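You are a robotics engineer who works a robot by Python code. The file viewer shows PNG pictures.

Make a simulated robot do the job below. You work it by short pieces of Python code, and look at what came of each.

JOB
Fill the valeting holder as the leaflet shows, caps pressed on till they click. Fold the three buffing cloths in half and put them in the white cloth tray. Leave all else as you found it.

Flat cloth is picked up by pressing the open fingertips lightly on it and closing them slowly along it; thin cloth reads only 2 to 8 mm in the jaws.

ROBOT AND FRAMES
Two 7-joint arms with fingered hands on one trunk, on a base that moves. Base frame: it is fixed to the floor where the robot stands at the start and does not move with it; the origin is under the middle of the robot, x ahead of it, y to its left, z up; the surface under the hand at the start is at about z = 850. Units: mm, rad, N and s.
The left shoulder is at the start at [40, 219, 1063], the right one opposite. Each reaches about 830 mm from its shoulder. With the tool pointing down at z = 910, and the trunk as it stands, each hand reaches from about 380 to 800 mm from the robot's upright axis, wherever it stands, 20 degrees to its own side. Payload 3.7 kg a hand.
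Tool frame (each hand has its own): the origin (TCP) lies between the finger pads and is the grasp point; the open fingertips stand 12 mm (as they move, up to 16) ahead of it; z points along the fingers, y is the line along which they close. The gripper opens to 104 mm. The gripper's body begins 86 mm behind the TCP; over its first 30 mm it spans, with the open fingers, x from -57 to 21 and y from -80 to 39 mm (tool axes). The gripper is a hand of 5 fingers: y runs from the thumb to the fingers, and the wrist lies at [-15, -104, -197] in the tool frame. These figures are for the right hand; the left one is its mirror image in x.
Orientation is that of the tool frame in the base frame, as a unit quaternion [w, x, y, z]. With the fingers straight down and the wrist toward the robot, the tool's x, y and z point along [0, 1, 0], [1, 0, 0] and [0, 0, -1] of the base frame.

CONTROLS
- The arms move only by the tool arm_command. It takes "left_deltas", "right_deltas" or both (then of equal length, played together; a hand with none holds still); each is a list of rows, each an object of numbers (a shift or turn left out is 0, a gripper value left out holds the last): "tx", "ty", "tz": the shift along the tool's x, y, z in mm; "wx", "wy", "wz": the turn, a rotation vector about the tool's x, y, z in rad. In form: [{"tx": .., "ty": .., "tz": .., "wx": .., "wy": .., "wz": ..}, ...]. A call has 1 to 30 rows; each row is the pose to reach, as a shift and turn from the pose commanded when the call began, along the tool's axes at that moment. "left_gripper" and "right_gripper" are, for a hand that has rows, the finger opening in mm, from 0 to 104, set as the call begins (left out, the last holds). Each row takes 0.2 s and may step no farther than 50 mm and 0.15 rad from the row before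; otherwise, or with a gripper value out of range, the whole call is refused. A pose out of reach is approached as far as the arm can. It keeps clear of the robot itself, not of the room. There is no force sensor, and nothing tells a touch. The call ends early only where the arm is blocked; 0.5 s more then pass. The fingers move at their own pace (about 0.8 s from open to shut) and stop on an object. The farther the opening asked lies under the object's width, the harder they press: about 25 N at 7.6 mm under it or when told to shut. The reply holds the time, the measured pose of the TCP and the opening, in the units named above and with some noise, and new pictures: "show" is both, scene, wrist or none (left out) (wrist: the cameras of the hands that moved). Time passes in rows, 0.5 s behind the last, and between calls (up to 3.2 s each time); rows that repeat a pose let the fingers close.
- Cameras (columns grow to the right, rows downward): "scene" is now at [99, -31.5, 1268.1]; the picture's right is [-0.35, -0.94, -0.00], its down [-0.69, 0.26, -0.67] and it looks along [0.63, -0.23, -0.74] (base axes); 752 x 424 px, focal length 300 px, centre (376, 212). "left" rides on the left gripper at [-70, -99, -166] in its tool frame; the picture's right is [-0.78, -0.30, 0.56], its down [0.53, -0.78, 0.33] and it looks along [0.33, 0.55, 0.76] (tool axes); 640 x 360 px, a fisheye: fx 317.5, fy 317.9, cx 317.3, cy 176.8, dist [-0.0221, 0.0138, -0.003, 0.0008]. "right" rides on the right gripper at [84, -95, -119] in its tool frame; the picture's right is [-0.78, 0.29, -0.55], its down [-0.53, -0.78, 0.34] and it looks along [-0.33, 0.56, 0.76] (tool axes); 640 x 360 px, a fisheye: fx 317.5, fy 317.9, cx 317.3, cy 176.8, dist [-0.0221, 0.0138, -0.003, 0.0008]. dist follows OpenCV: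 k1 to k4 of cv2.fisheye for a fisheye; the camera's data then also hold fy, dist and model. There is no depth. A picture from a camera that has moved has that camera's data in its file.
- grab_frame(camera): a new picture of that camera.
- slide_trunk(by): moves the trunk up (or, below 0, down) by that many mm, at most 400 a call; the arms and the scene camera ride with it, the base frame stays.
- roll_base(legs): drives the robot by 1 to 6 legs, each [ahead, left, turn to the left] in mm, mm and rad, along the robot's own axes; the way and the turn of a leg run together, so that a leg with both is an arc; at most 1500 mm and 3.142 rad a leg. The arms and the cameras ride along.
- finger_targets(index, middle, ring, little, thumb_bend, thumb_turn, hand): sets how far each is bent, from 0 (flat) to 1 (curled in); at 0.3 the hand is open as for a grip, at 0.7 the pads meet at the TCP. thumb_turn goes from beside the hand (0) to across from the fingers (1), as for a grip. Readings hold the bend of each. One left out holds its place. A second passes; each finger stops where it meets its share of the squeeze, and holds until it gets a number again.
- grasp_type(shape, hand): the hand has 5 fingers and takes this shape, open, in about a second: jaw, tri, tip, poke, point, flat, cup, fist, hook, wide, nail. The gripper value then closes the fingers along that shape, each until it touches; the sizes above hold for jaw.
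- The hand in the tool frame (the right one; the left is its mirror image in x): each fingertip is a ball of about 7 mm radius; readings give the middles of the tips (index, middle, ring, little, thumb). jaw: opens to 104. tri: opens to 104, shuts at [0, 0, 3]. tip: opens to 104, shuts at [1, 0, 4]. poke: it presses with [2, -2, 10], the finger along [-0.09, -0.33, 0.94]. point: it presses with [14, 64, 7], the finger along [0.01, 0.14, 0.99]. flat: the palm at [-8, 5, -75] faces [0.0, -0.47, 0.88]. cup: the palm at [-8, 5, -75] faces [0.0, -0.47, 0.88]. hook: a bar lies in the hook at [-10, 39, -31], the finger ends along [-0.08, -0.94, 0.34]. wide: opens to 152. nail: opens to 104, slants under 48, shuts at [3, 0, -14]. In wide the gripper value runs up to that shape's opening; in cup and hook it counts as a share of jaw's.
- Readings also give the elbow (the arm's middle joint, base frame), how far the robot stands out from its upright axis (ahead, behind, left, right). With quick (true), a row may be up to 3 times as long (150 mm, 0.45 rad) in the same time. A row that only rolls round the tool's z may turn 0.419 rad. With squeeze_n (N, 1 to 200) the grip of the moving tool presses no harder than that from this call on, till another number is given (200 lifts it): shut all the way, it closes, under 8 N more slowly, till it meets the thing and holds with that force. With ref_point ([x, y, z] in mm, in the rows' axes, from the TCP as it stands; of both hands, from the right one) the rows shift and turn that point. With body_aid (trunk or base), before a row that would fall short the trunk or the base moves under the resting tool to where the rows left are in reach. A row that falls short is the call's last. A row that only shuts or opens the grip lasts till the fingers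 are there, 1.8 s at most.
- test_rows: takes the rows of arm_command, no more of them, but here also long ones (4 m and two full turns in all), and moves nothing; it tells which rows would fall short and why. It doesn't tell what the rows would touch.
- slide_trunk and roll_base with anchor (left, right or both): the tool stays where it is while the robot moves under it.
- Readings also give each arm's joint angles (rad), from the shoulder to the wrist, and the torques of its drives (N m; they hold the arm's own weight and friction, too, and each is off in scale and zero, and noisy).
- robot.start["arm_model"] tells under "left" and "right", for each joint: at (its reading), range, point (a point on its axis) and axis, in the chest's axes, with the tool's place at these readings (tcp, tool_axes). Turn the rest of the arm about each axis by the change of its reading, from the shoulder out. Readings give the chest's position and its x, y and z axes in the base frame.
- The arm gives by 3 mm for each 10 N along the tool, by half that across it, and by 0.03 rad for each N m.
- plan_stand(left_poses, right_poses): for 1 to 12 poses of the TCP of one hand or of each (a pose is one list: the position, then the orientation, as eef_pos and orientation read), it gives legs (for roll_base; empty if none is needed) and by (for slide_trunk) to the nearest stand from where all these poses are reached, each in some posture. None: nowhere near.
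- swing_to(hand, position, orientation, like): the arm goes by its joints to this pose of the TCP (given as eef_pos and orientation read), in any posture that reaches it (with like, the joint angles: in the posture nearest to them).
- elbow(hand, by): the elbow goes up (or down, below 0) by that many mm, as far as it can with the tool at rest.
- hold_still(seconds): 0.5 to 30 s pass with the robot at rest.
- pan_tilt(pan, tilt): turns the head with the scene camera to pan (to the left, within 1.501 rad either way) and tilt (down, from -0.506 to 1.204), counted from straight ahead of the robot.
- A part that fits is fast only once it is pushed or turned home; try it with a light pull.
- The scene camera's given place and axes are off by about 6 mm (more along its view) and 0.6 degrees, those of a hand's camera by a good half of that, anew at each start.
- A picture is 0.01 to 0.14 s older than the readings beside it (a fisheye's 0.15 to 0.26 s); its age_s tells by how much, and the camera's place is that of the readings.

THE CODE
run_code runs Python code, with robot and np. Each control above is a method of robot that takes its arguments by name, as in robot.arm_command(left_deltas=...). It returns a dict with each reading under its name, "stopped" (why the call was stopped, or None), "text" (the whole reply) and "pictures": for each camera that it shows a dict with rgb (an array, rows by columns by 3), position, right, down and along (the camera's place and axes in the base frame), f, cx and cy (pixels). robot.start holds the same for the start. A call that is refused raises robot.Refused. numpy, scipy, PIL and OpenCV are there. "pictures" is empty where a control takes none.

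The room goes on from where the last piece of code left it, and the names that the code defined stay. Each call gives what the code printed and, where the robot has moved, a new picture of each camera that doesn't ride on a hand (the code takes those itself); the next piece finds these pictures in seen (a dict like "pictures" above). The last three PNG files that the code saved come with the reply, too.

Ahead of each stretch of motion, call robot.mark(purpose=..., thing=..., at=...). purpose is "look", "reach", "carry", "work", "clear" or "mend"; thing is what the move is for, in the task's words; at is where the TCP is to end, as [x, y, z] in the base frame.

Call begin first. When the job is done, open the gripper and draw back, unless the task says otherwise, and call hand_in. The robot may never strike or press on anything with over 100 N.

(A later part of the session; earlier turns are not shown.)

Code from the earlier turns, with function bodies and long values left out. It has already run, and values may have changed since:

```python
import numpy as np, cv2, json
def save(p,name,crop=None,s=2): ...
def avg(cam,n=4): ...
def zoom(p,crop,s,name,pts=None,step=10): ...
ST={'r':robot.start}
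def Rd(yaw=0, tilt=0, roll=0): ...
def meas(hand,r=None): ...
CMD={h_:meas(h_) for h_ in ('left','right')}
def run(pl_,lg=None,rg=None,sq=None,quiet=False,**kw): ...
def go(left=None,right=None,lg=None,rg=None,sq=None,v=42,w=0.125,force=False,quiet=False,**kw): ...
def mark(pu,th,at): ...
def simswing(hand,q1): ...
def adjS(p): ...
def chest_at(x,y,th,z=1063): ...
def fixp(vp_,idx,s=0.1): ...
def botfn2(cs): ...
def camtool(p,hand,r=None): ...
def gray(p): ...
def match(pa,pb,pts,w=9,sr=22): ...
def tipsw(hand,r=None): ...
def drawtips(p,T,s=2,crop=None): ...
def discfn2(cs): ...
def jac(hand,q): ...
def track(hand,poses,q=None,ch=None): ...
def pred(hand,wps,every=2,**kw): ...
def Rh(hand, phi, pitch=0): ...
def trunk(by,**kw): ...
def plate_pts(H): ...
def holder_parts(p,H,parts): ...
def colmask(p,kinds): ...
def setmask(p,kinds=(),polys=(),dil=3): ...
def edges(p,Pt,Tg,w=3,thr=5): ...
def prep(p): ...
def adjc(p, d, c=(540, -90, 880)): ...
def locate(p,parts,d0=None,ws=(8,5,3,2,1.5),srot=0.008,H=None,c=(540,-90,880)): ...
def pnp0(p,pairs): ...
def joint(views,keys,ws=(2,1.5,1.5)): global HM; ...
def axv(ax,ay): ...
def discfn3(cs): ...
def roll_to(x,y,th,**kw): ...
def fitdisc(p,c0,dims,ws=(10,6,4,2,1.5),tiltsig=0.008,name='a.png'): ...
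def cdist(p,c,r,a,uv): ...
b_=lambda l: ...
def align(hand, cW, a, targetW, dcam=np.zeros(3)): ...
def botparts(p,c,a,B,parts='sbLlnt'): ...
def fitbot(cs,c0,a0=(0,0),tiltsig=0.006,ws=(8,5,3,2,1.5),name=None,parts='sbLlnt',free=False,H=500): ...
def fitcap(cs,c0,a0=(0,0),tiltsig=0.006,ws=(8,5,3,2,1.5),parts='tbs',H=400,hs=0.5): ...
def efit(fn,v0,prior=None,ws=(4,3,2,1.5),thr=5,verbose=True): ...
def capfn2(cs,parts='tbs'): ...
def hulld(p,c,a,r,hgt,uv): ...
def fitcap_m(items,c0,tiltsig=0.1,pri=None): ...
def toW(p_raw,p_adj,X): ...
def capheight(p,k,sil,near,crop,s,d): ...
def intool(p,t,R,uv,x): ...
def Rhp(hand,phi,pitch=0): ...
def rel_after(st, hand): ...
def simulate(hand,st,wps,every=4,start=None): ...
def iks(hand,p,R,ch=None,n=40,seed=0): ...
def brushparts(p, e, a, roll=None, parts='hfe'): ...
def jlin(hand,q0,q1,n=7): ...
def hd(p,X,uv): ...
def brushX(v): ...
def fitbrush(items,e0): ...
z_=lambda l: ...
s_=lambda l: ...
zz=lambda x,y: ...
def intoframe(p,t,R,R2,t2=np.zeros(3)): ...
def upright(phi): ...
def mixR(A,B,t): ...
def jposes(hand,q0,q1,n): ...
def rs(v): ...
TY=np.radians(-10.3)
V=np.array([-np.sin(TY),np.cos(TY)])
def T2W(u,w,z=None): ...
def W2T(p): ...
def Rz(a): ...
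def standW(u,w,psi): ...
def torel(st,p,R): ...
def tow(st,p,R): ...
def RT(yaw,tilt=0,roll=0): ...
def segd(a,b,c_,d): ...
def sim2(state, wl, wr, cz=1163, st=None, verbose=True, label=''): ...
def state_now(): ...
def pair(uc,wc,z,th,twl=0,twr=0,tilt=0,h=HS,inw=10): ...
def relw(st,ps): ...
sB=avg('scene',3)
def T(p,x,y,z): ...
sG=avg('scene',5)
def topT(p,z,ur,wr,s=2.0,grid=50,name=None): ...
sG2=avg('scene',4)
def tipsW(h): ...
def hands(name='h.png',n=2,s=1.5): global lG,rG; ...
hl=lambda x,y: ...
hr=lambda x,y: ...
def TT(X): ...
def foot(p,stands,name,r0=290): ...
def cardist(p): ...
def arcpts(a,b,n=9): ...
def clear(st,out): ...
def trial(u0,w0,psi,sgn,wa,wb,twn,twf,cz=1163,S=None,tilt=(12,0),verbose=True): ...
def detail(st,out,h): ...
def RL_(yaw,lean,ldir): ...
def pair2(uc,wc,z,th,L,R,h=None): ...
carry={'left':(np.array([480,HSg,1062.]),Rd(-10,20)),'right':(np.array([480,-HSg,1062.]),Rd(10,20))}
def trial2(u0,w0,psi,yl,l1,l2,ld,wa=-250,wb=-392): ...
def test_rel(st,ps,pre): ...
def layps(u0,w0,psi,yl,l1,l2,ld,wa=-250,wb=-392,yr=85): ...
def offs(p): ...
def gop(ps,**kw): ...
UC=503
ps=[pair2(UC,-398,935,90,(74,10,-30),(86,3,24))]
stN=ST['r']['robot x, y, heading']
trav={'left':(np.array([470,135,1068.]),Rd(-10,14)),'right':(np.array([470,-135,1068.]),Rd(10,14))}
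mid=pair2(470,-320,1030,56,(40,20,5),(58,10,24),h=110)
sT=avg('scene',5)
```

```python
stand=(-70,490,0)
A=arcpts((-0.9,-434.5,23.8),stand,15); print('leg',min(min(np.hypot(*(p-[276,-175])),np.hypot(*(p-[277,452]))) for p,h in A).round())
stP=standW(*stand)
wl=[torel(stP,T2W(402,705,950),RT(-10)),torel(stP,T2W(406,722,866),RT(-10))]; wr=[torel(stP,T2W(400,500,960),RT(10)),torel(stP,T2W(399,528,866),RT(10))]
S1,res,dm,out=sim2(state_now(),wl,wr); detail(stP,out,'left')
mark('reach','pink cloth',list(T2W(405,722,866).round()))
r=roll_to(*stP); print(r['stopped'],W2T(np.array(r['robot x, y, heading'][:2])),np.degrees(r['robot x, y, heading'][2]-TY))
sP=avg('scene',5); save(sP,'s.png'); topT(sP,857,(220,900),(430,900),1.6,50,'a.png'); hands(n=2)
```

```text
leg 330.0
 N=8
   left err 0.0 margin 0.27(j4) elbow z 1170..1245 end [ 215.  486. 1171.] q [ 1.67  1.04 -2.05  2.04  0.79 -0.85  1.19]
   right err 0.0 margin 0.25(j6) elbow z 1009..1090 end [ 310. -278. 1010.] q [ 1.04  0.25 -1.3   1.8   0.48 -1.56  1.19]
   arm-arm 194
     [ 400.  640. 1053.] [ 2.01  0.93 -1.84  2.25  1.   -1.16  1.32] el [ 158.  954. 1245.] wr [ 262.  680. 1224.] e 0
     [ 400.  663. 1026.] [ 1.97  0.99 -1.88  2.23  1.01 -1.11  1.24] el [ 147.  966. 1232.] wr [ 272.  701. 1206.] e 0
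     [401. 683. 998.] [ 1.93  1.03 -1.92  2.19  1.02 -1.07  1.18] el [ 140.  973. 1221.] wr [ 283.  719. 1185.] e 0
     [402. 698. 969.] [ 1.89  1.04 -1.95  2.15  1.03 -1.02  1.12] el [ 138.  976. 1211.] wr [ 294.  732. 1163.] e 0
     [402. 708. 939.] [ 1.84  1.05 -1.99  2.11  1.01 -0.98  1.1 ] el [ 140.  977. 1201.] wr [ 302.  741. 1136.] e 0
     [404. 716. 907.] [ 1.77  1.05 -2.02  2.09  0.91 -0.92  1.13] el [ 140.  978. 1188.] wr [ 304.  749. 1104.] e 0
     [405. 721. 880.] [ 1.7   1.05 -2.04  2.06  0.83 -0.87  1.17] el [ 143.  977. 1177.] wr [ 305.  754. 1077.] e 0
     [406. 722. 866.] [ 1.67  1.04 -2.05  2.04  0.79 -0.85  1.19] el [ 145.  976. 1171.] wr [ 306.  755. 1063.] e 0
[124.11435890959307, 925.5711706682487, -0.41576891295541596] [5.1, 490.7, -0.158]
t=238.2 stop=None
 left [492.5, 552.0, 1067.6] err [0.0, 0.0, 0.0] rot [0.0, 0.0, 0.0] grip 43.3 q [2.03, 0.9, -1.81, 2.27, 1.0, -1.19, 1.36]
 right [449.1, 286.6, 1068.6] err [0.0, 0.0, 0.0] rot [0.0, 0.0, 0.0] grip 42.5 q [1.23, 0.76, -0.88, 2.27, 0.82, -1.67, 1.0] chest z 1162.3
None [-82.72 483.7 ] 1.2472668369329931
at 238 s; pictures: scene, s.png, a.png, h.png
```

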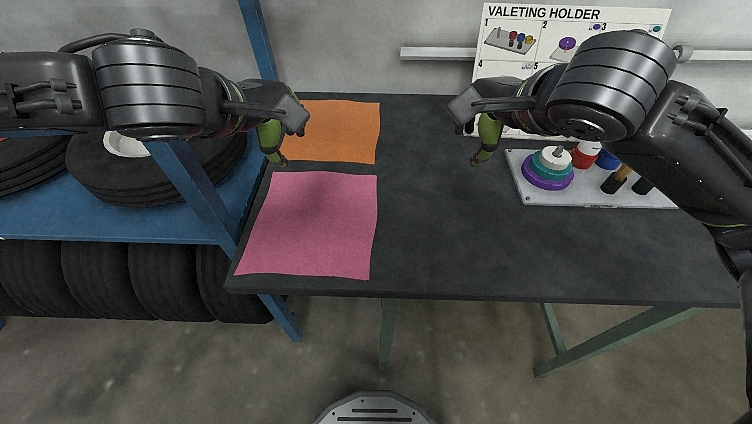

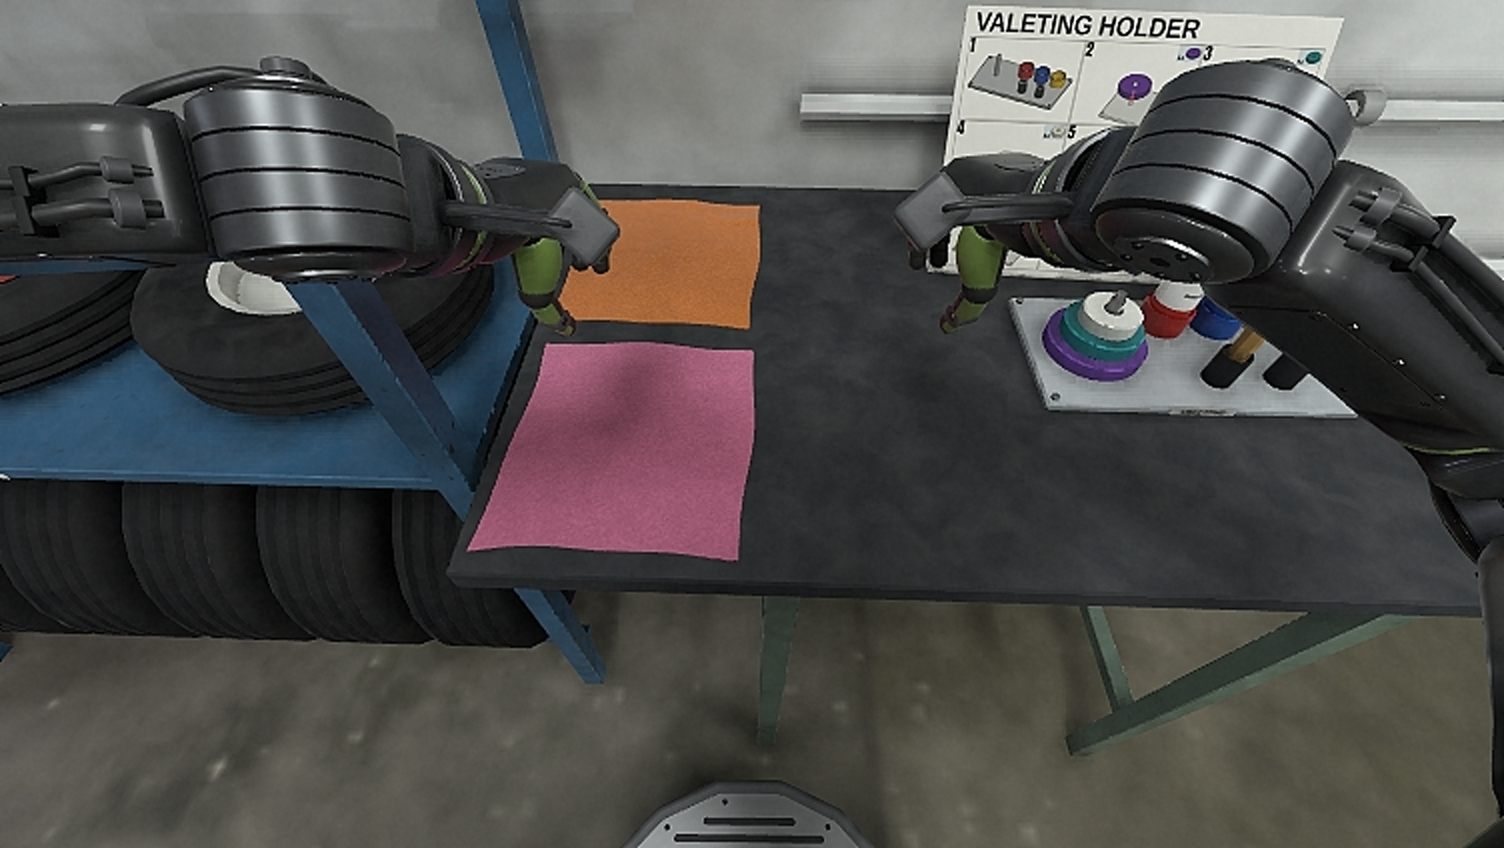

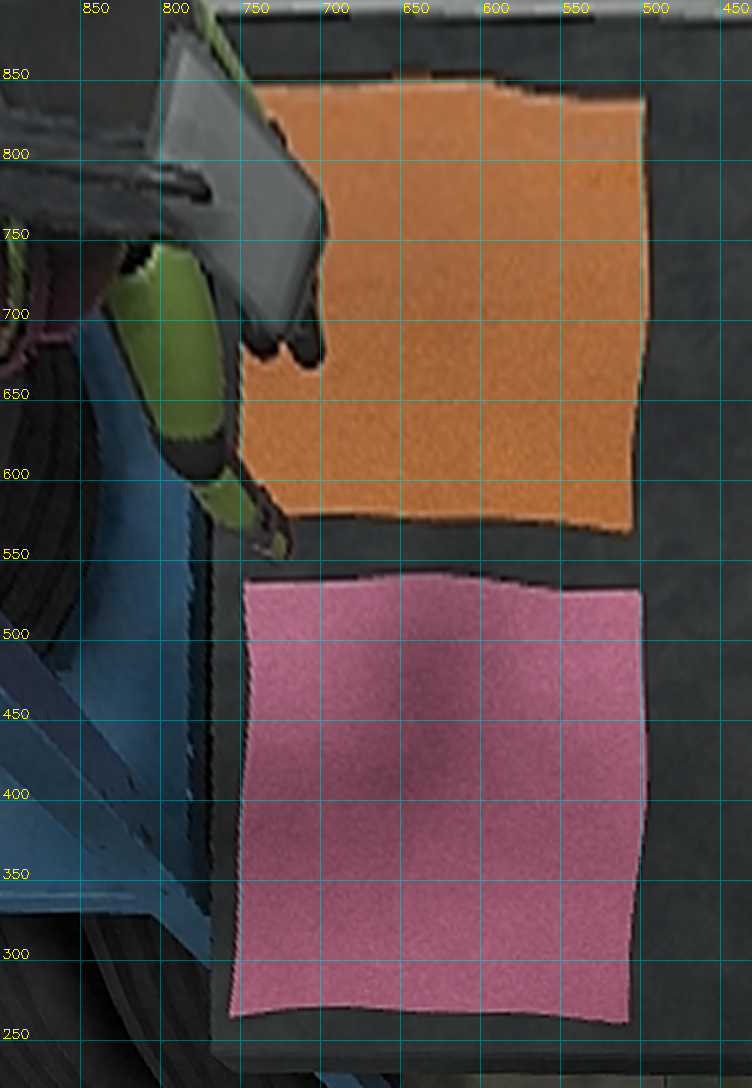

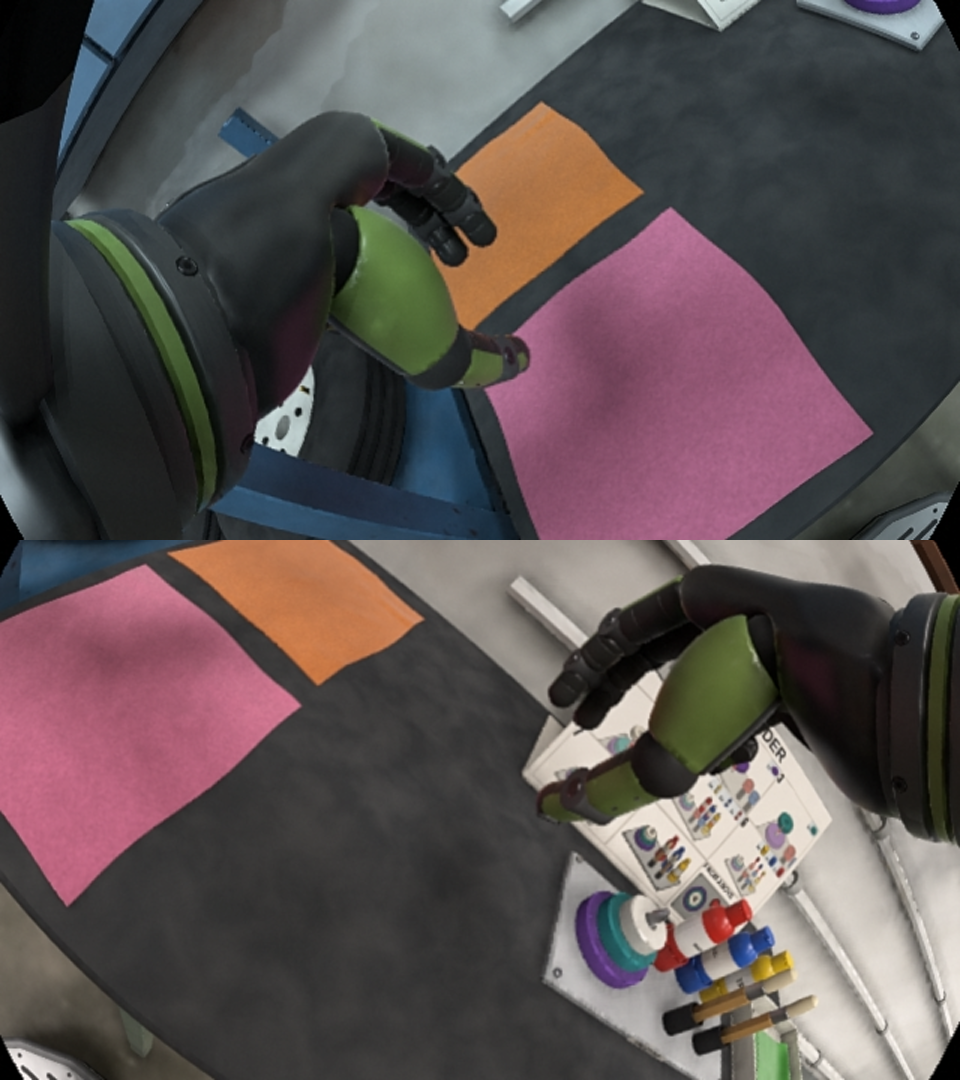

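```python
print('foot',T(sP,604,683,0),T(sP,585,684,0),T(sG,528,692,0),T(sG,510,690,0))
zoom(sP,(130,125,320,355),5,'a.png')
def box(u0,u1,w0,w1,z0,z1,n=14):
    return np.array([T2W(u,w,z) for u in (u0,u1) for w in (w0,w1) for z in np.linspace(z0,z1,n)])
B=box(385,425,812,852,0,1150,24)
zoom(sP,(130,125,320,355),5,'a.png',B); zoom(sG2,(0,70,290,355),4,'b.png',B); zoom(sB,(370,0,440,280),4,'c.png',B)
```

```text
foot [376. 815.   0.] [373. 855.   0.] [375. 821.   0.] [379. 860.   0.]
at 238 s; pictures: a.png, b.png, c.png
```

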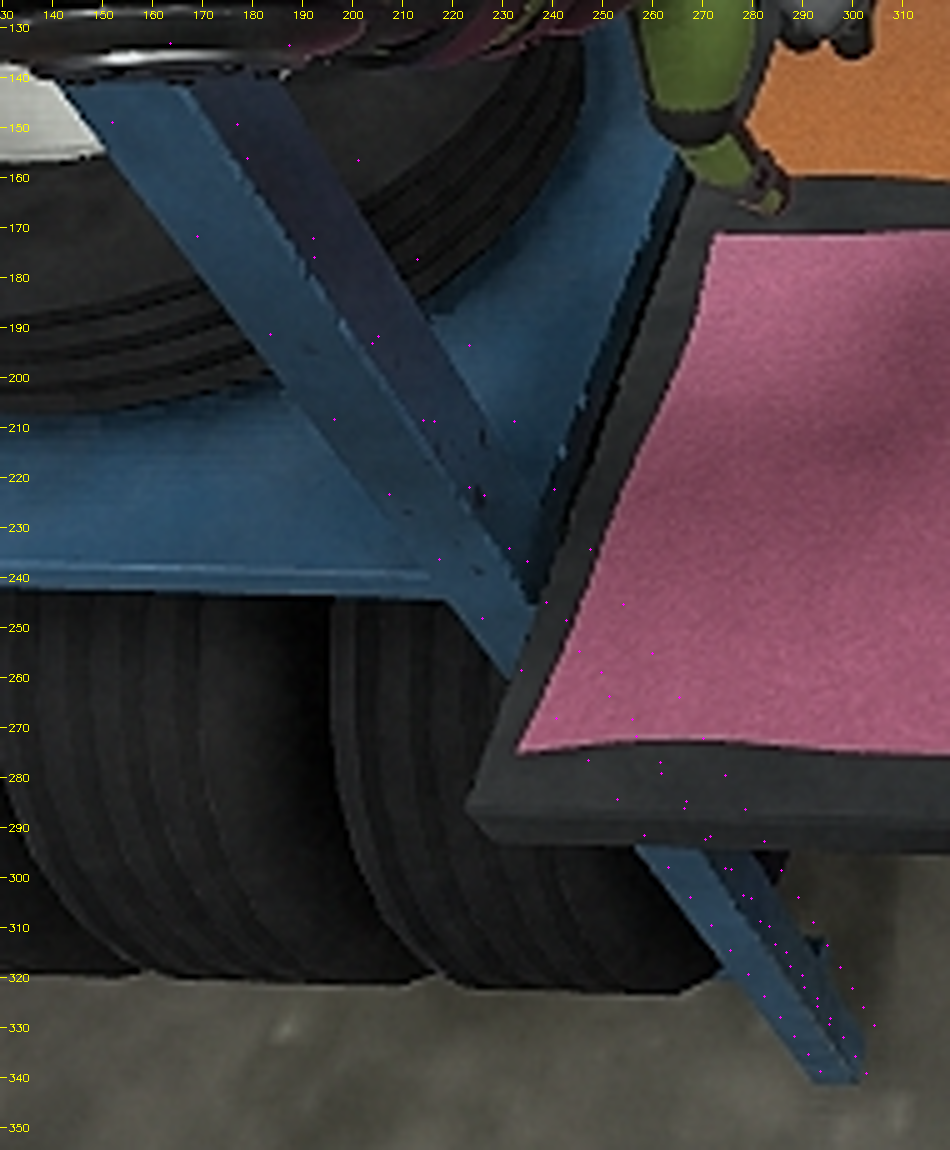

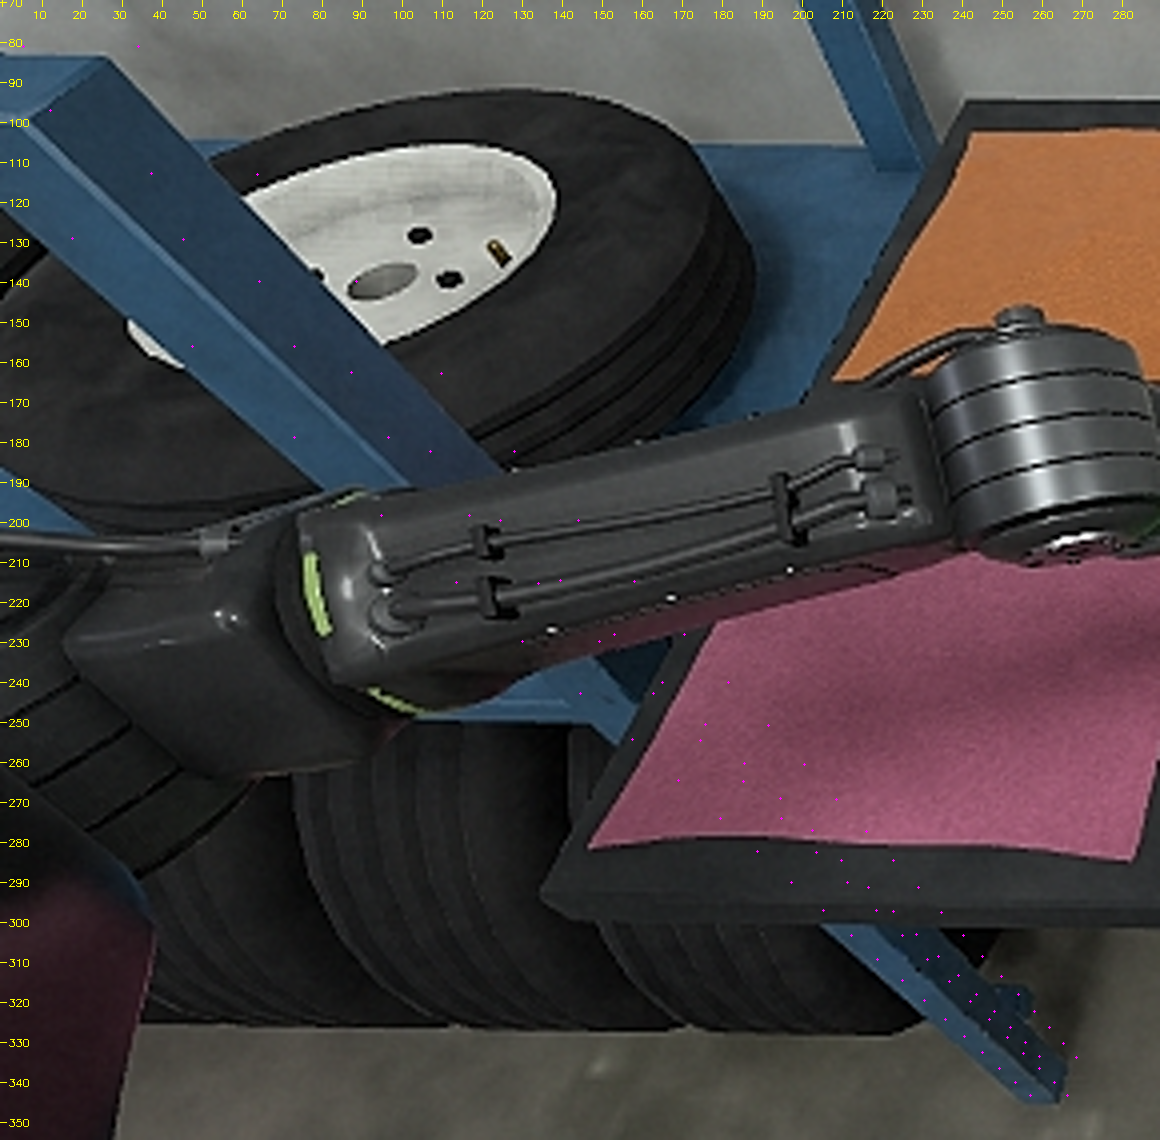

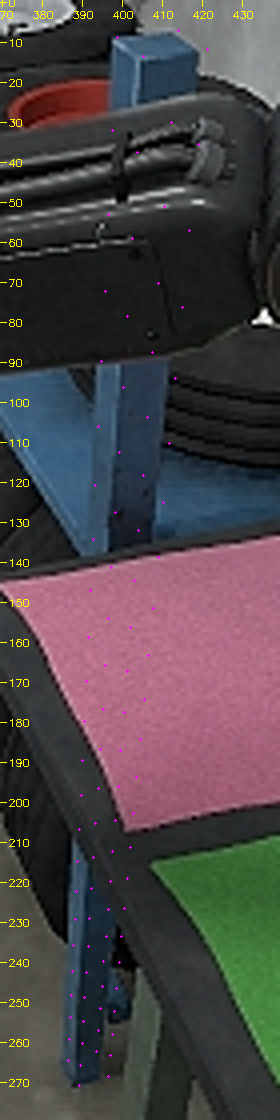

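```python
pL=T2W(407.5,721); pR=T2W(400.5,532)
RL=RT(-11,0.6); RR=RT(9,1.4)
go(left=[(np.r_[T2W(402,706),950],RT(-11,4)),(np.r_[pL,878],RL)],right=[(np.r_[T2W(398,500),960],RT(9,4)),(np.r_[pR,877],RR)],lg=52,rg=52)
sP2=avg('scene',4); zoom(sP2,(200,140,440,310),5,'a.png',np.vstack([tipsW('left'),tipsW('right')])); hands(n=2)
```

```text
t=240.8 stop=None
 left [529.3, 635.1, 878.8] err [-0.5, -1.4, 0.8] rot [-0.2, -0.1, -0.0] grip 50.4 q [1.7, 1.02, -2.03, 2.0, 0.86, -0.82, 1.11]
 right [488.4, 449.8, 877.1] err [-0.8, -2.0, 0.1] rot [-0.1, -0.3, -0.2] grip 50.3 q [1.04, 0.24, -1.28, 1.8, 0.45, -1.59, 1.2] chest z 1162.2
at 241 s; pictures: scene, a.png, h.png
```

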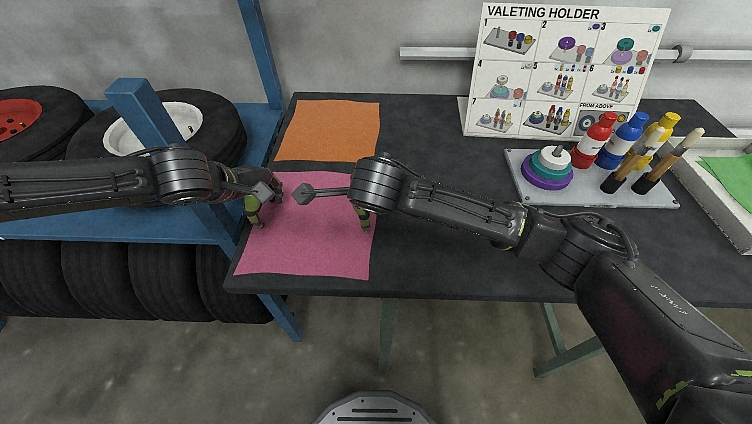

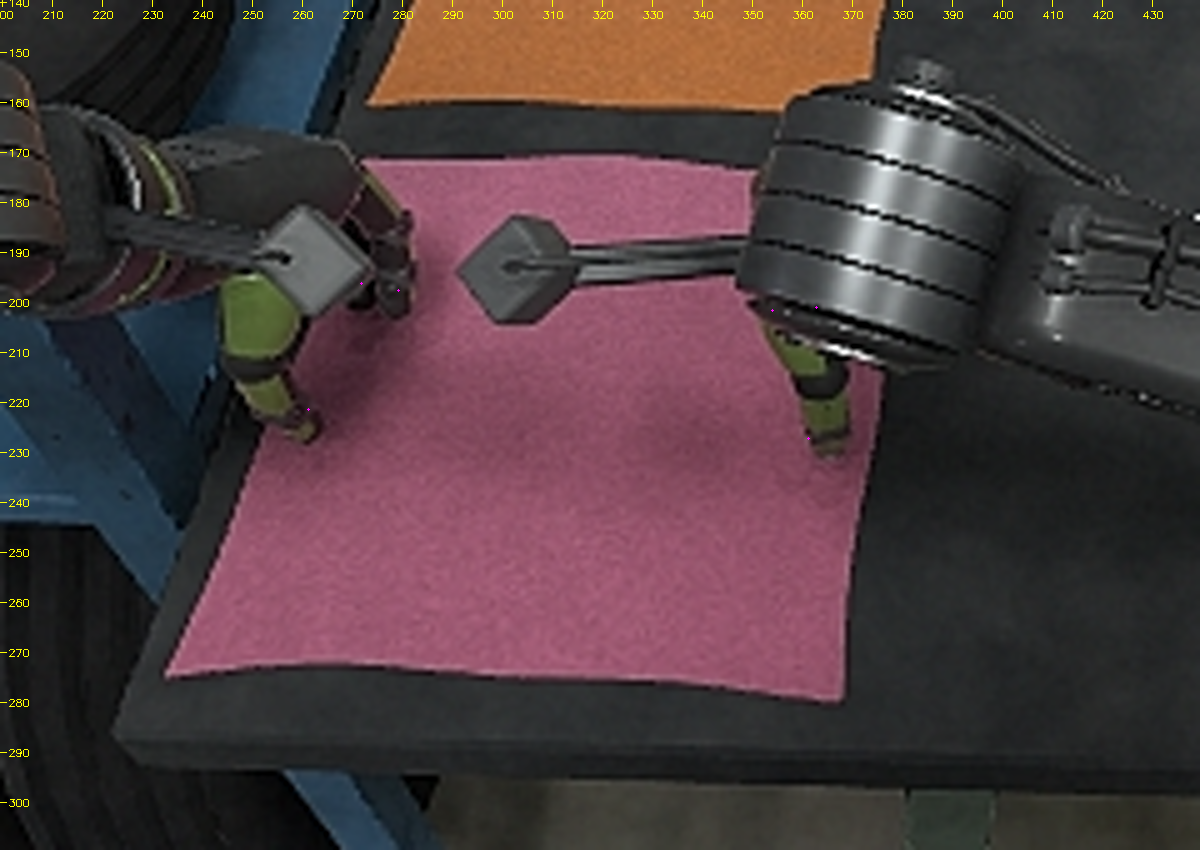

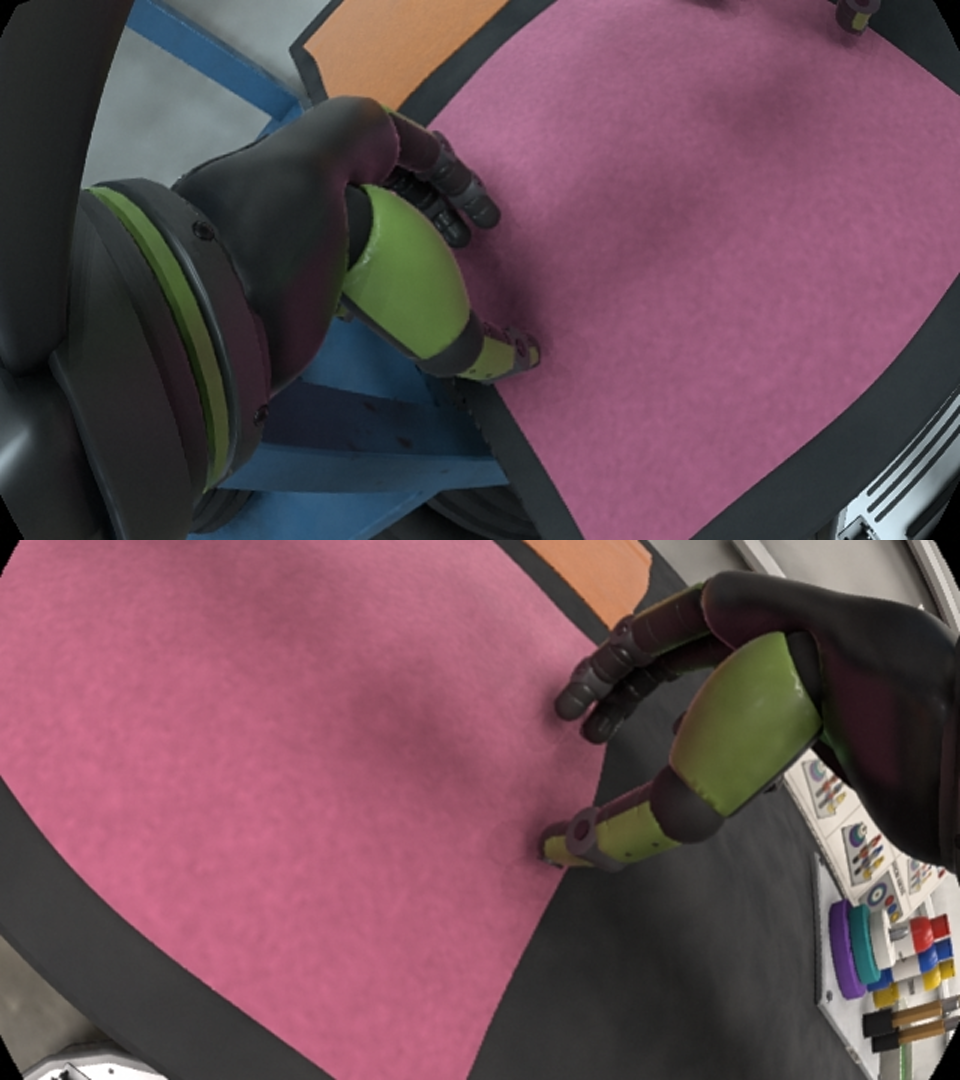

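```python
pR=pR+[0.5,1.5]; pL=pL+[0.5,0.5]
r=run({'left':[(np.r_[pL,z],RL) for z in (871,867,865)],'right':[(np.r_[pR,z],RR) for z in (870,866.5,864.8)]})
eL_=meas('left')[0][2]-CMD['left'][0][2]; eR_=meas('right')[0][2]-CMD['right'][0][2]; print(eL_,eR_)
```

```text
t=241.9 stop=None
 left [529.9, 635.2, 867.3] err [-0.4, -1.8, 2.3] rot [-0.2, -0.1, -0.0] grip 50.6 q [1.67, 1.01, -2.03, 1.99, 0.82, -0.8, 1.13]
 right [489.2, 450.2, 867.1] err [-0.5, -3.1, 2.3] rot [-0.1, -0.3, -0.2] grip 50.0 q [1.04, 0.24, -1.3, 1.78, 0.44, -1.56, 1.22] chest z 1162.2
2.2999999999999545 2.300000000000068
at 242 s; pictures: scene
```

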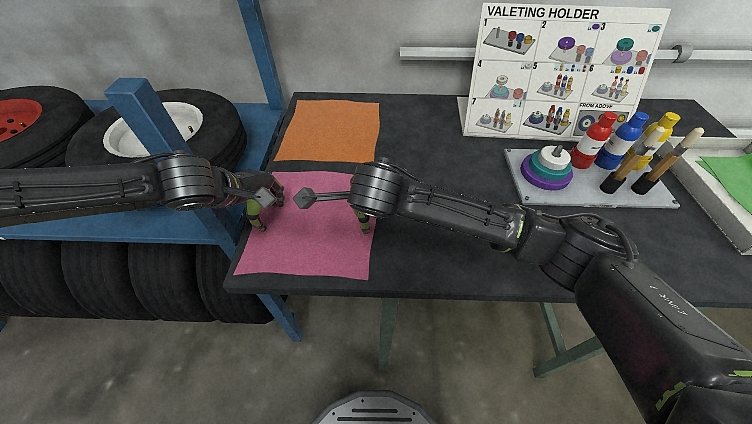

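```python
mark('work','pink cloth',list(np.r_[pR,866].round()))
CL=(np.r_[pL,865.2],RL); CR=(np.r_[pR,865.3],RR)
r=run({'left':[CL]*3,'right':[CR]*3},lg=24,rg=24,sq=22)
print(r['left_fingertips'],r['right_fingertips']); hands('h1.png',n=1,s=1.2)
r=run({'left':[CL]*5,'right':[CR]*5},lg=0,rg=0)
print(r['left_fingertips'],r['right_fingertips']); hands(n=1)
sP3=avg('scene',2); zoom(sP3,(200,140,440,310),4,'a.png')
```

```text
t=243.8 stop=None
 left [529.7, 635.6, 866.5] err [-0.6, -1.4, 1.3] rot [-0.2, -0.1, -0.0] grip 12.3 q [1.67, 1.01, -2.03, 1.99, 0.82, -0.8, 1.13]
 right [490.2, 450.4, 867.4] err [0.5, -2.9, 2.1] rot [0.0, -0.1, -0.2] grip 22.6 q [1.04, 0.24, -1.3, 1.78, 0.44, -1.56, 1.21] chest z 1162.2
[[-8.2, 9.7, 2.5], [9.3, 12.1, 2.3], [24.2, -6.0, -61.1], [36.9, -7.4, -66.8], [-0.3, -10.4, 2.2]] [[8.1, 19.4, 4.0], [-7.5, 18.9, 3.8], [-25.2, -7.4, -55.6], [-36.5, -8.5, -62.1], [0.4, -19.1, 3.5]]
t=245.7 stop=None
 left [529.5, 635.6, 866.8] err [-0.8, -1.4, 1.6] rot [-0.2, -0.1, 0.1] grip 5.0 q [1.67, 1.0, -2.03, 1.99, 0.82, -0.8, 1.13]
 right [488.5, 452.7, 867.8] err [-1.2, -0.6, 2.5] rot [0.3, 0.0, 0.0] grip 0.0 q [1.04, 0.24, -1.3, 1.78, 0.45, -1.56, 1.21] chest z 1162.0
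[[-9.4, 8.3, 4.1], [10.5, 6.3, 2.5], [24.4, -4.8, -64.7], [36.8, -6.0, -71.1], [-0.7, -4.1, 1.1]] [[7.0, -1.6, 3.8], [-9.3, -0.3, 2.7], [-24.6, -7.4, -60.4], [-35.9, -7.8, -66.2], [-2.0, -11.7, 3.3]]
at 246 s; pictures: scene, h1.png, h.png, a.png
```

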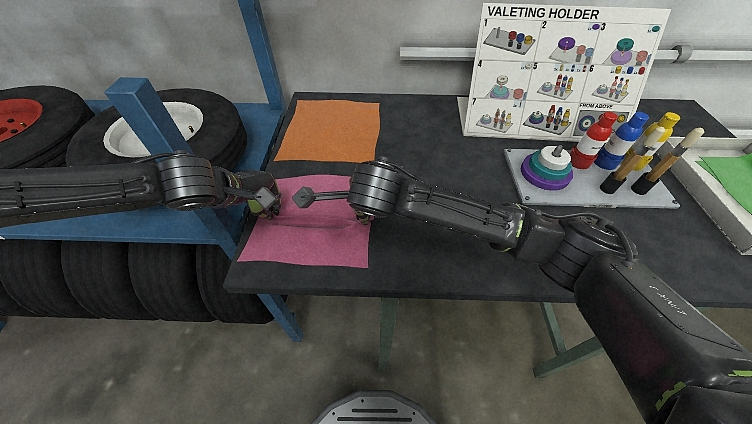

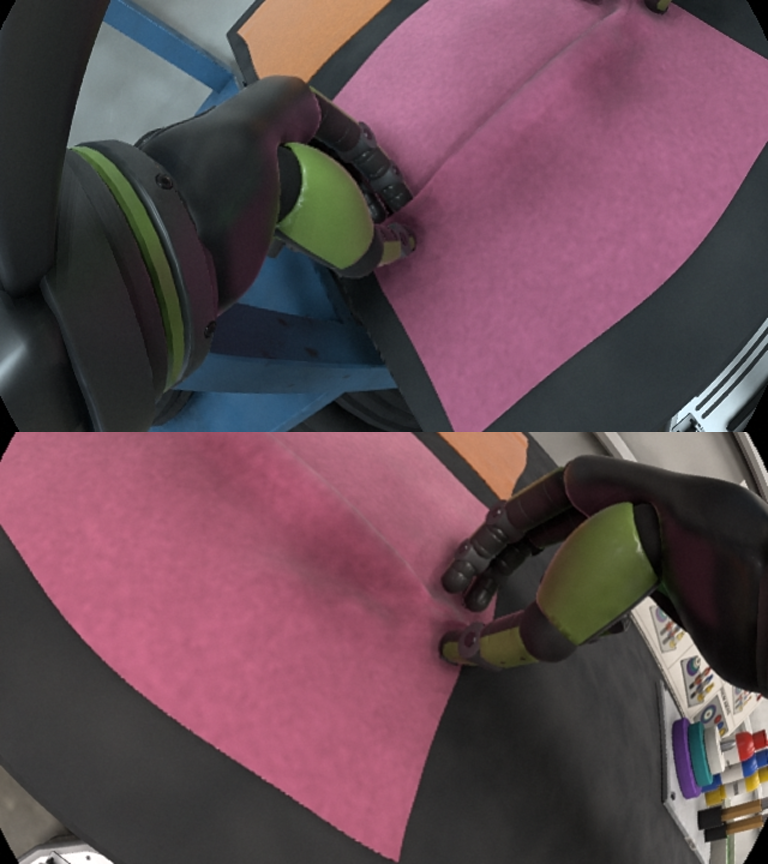

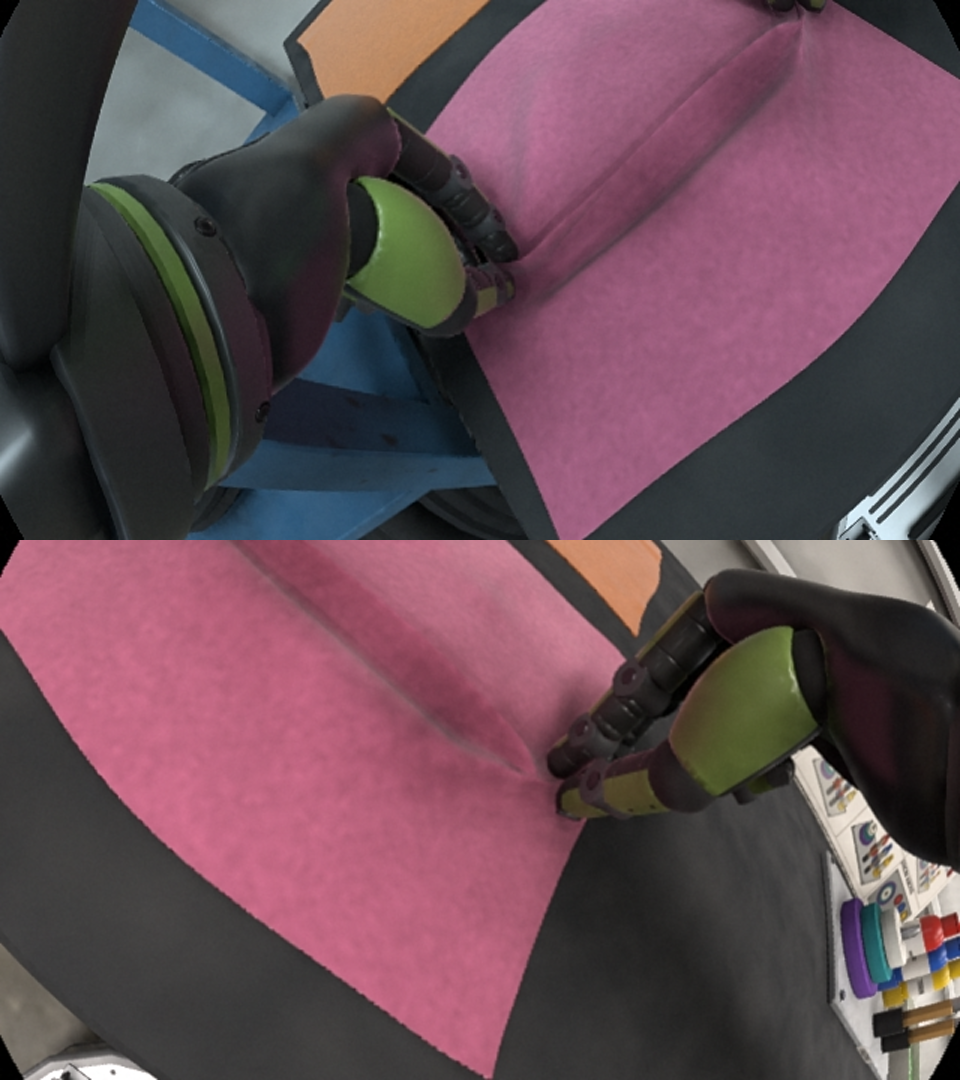

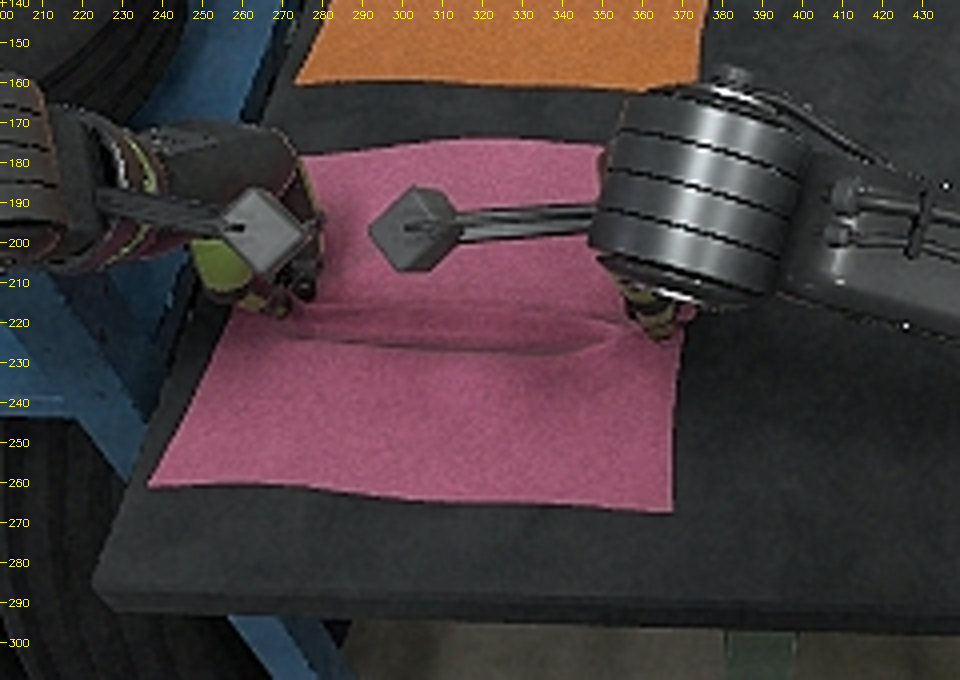

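```python
r=run({'left':[(np.r_[pL,z],RL) for z in (870,880,893,903)],'right':[(np.r_[pR,z],RR) for z in (870,880,893,903)]})
print(r['left_fingertips'],r['right_fingertips']); hands(n=1)
sP3=avg('scene',2); zoom(sP3,(200,140,440,310),4,'a.png')
```

```text
t=247.0 stop=None
 left [529.6, 635.1, 903.9] err [-0.7, -1.9, 0.9] rot [-0.2, -0.1, -0.0] grip 3.9 q [1.75, 1.03, -2.0, 2.02, 0.94, -0.86, 1.06]
 right [488.4, 450.9, 903.0] err [-1.3, -2.4, 0.0] rot [-0.1, 0.0, -0.2] grip 0.0 q [1.09, 0.23, -1.25, 1.82, 0.5, -1.64, 1.19] chest z 1162.1
[[-9.2, 8.7, 3.3], [10.5, 6.3, 2.5], [24.4, -4.8, -64.7], [36.8, -6.0, -71.1], [-1.0, -2.7, 0.5]] [[6.5, -7.2, -0.3], [-9.0, -0.8, 2.6], [-25.1, -4.0, -65.4], [-36.9, -6.0, -70.1], [-2.3, -9.1, 2.8]]
at 248 s; pictures: scene, h.png, a.png
```

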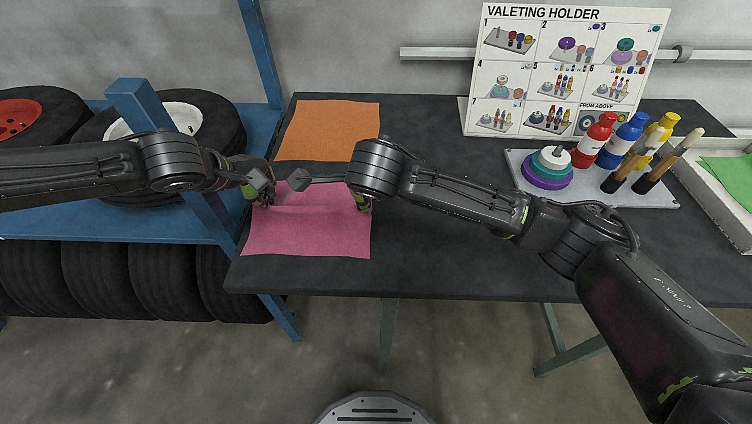

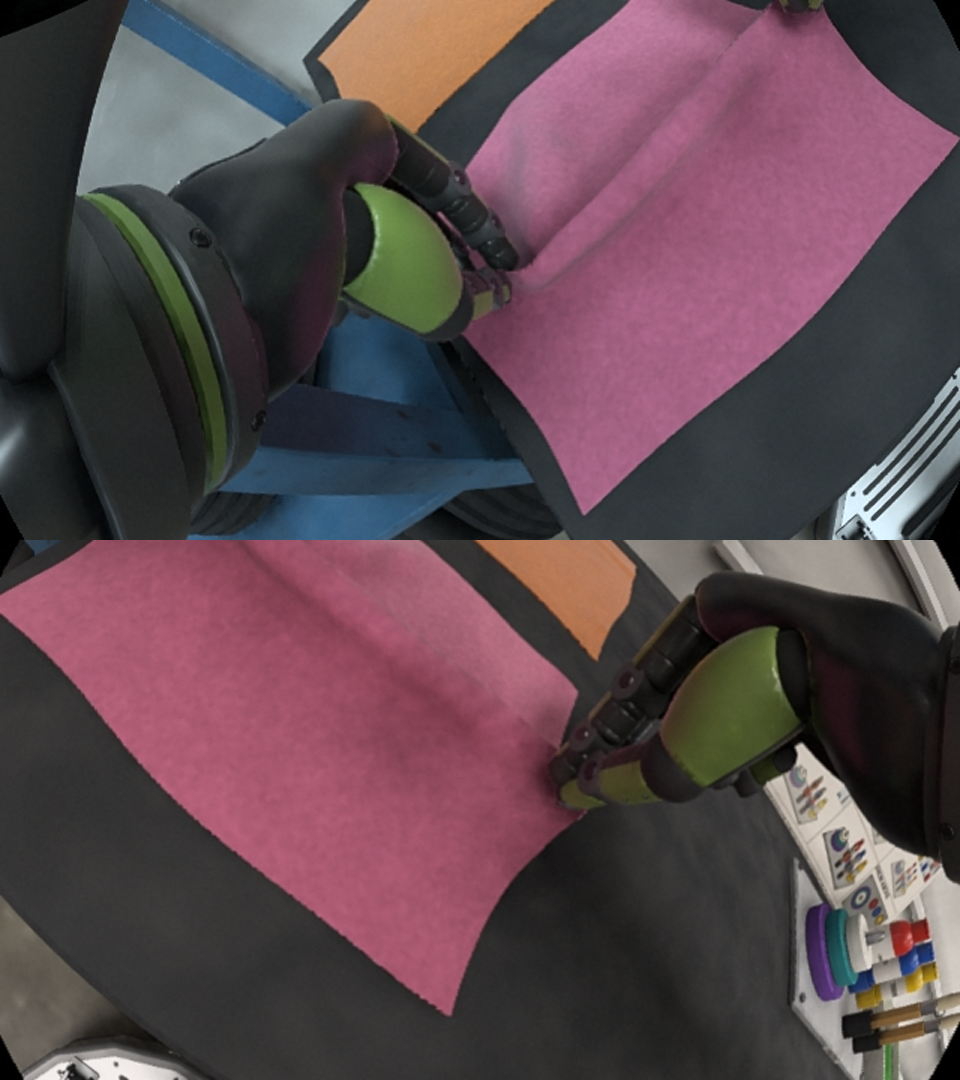

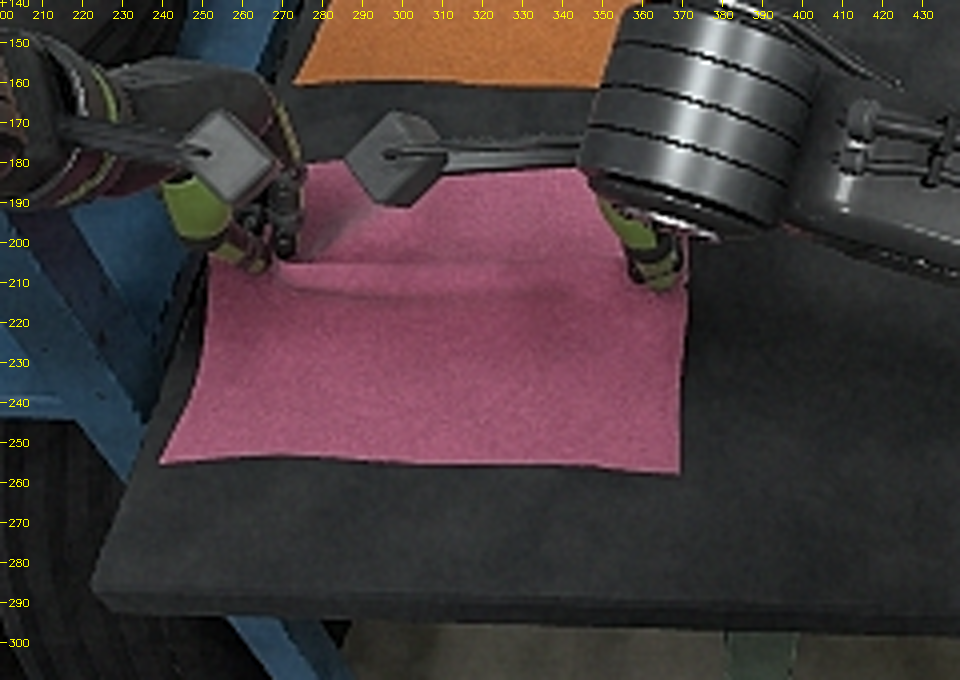

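```python
stN=ST['r']['robot x, y, heading']; HSp=np.linalg.norm(pL-pR)/2; print(HSp)
carry={'left':(np.array([480,HSp,1062.]),Rd(-10,20)),'right':(np.array([480,-HSp,1062.]),Rd(10,20))}
go(left=[(np.r_[pL,985]+np.r_[-8*V,0],RT(-11,6)),tow(stN,*carry['left'])],right=[(np.r_[pR,985]+np.r_[-8*V,0],RT(9,6)),tow(stN,*carry['right'])],v=32)
sP3=avg('scene',3); zoom(sP3,(250,90,500,290),4,'a.png'); hands(n=2)
```

```text
94.07655750328126
t=254.1 stop=None
 left [492.4, 505.2, 1062.3] err [-1.4, -2.4, 0.3] rot [0.1, 0.0, -0.1] grip 3.9 q [1.96, 0.75, -1.79, 2.28, 0.8, -1.27, 1.55]
 right [463.7, 319.0, 1062.0] err [-0.5, -2.8, 0.0] rot [0.0, 0.1, -0.0] grip 0.0 q [1.21, 0.67, -0.97, 2.28, 0.62, -1.66, 1.08] chest z 1162.7
at 254 s; pictures: scene, a.png, h.png
```

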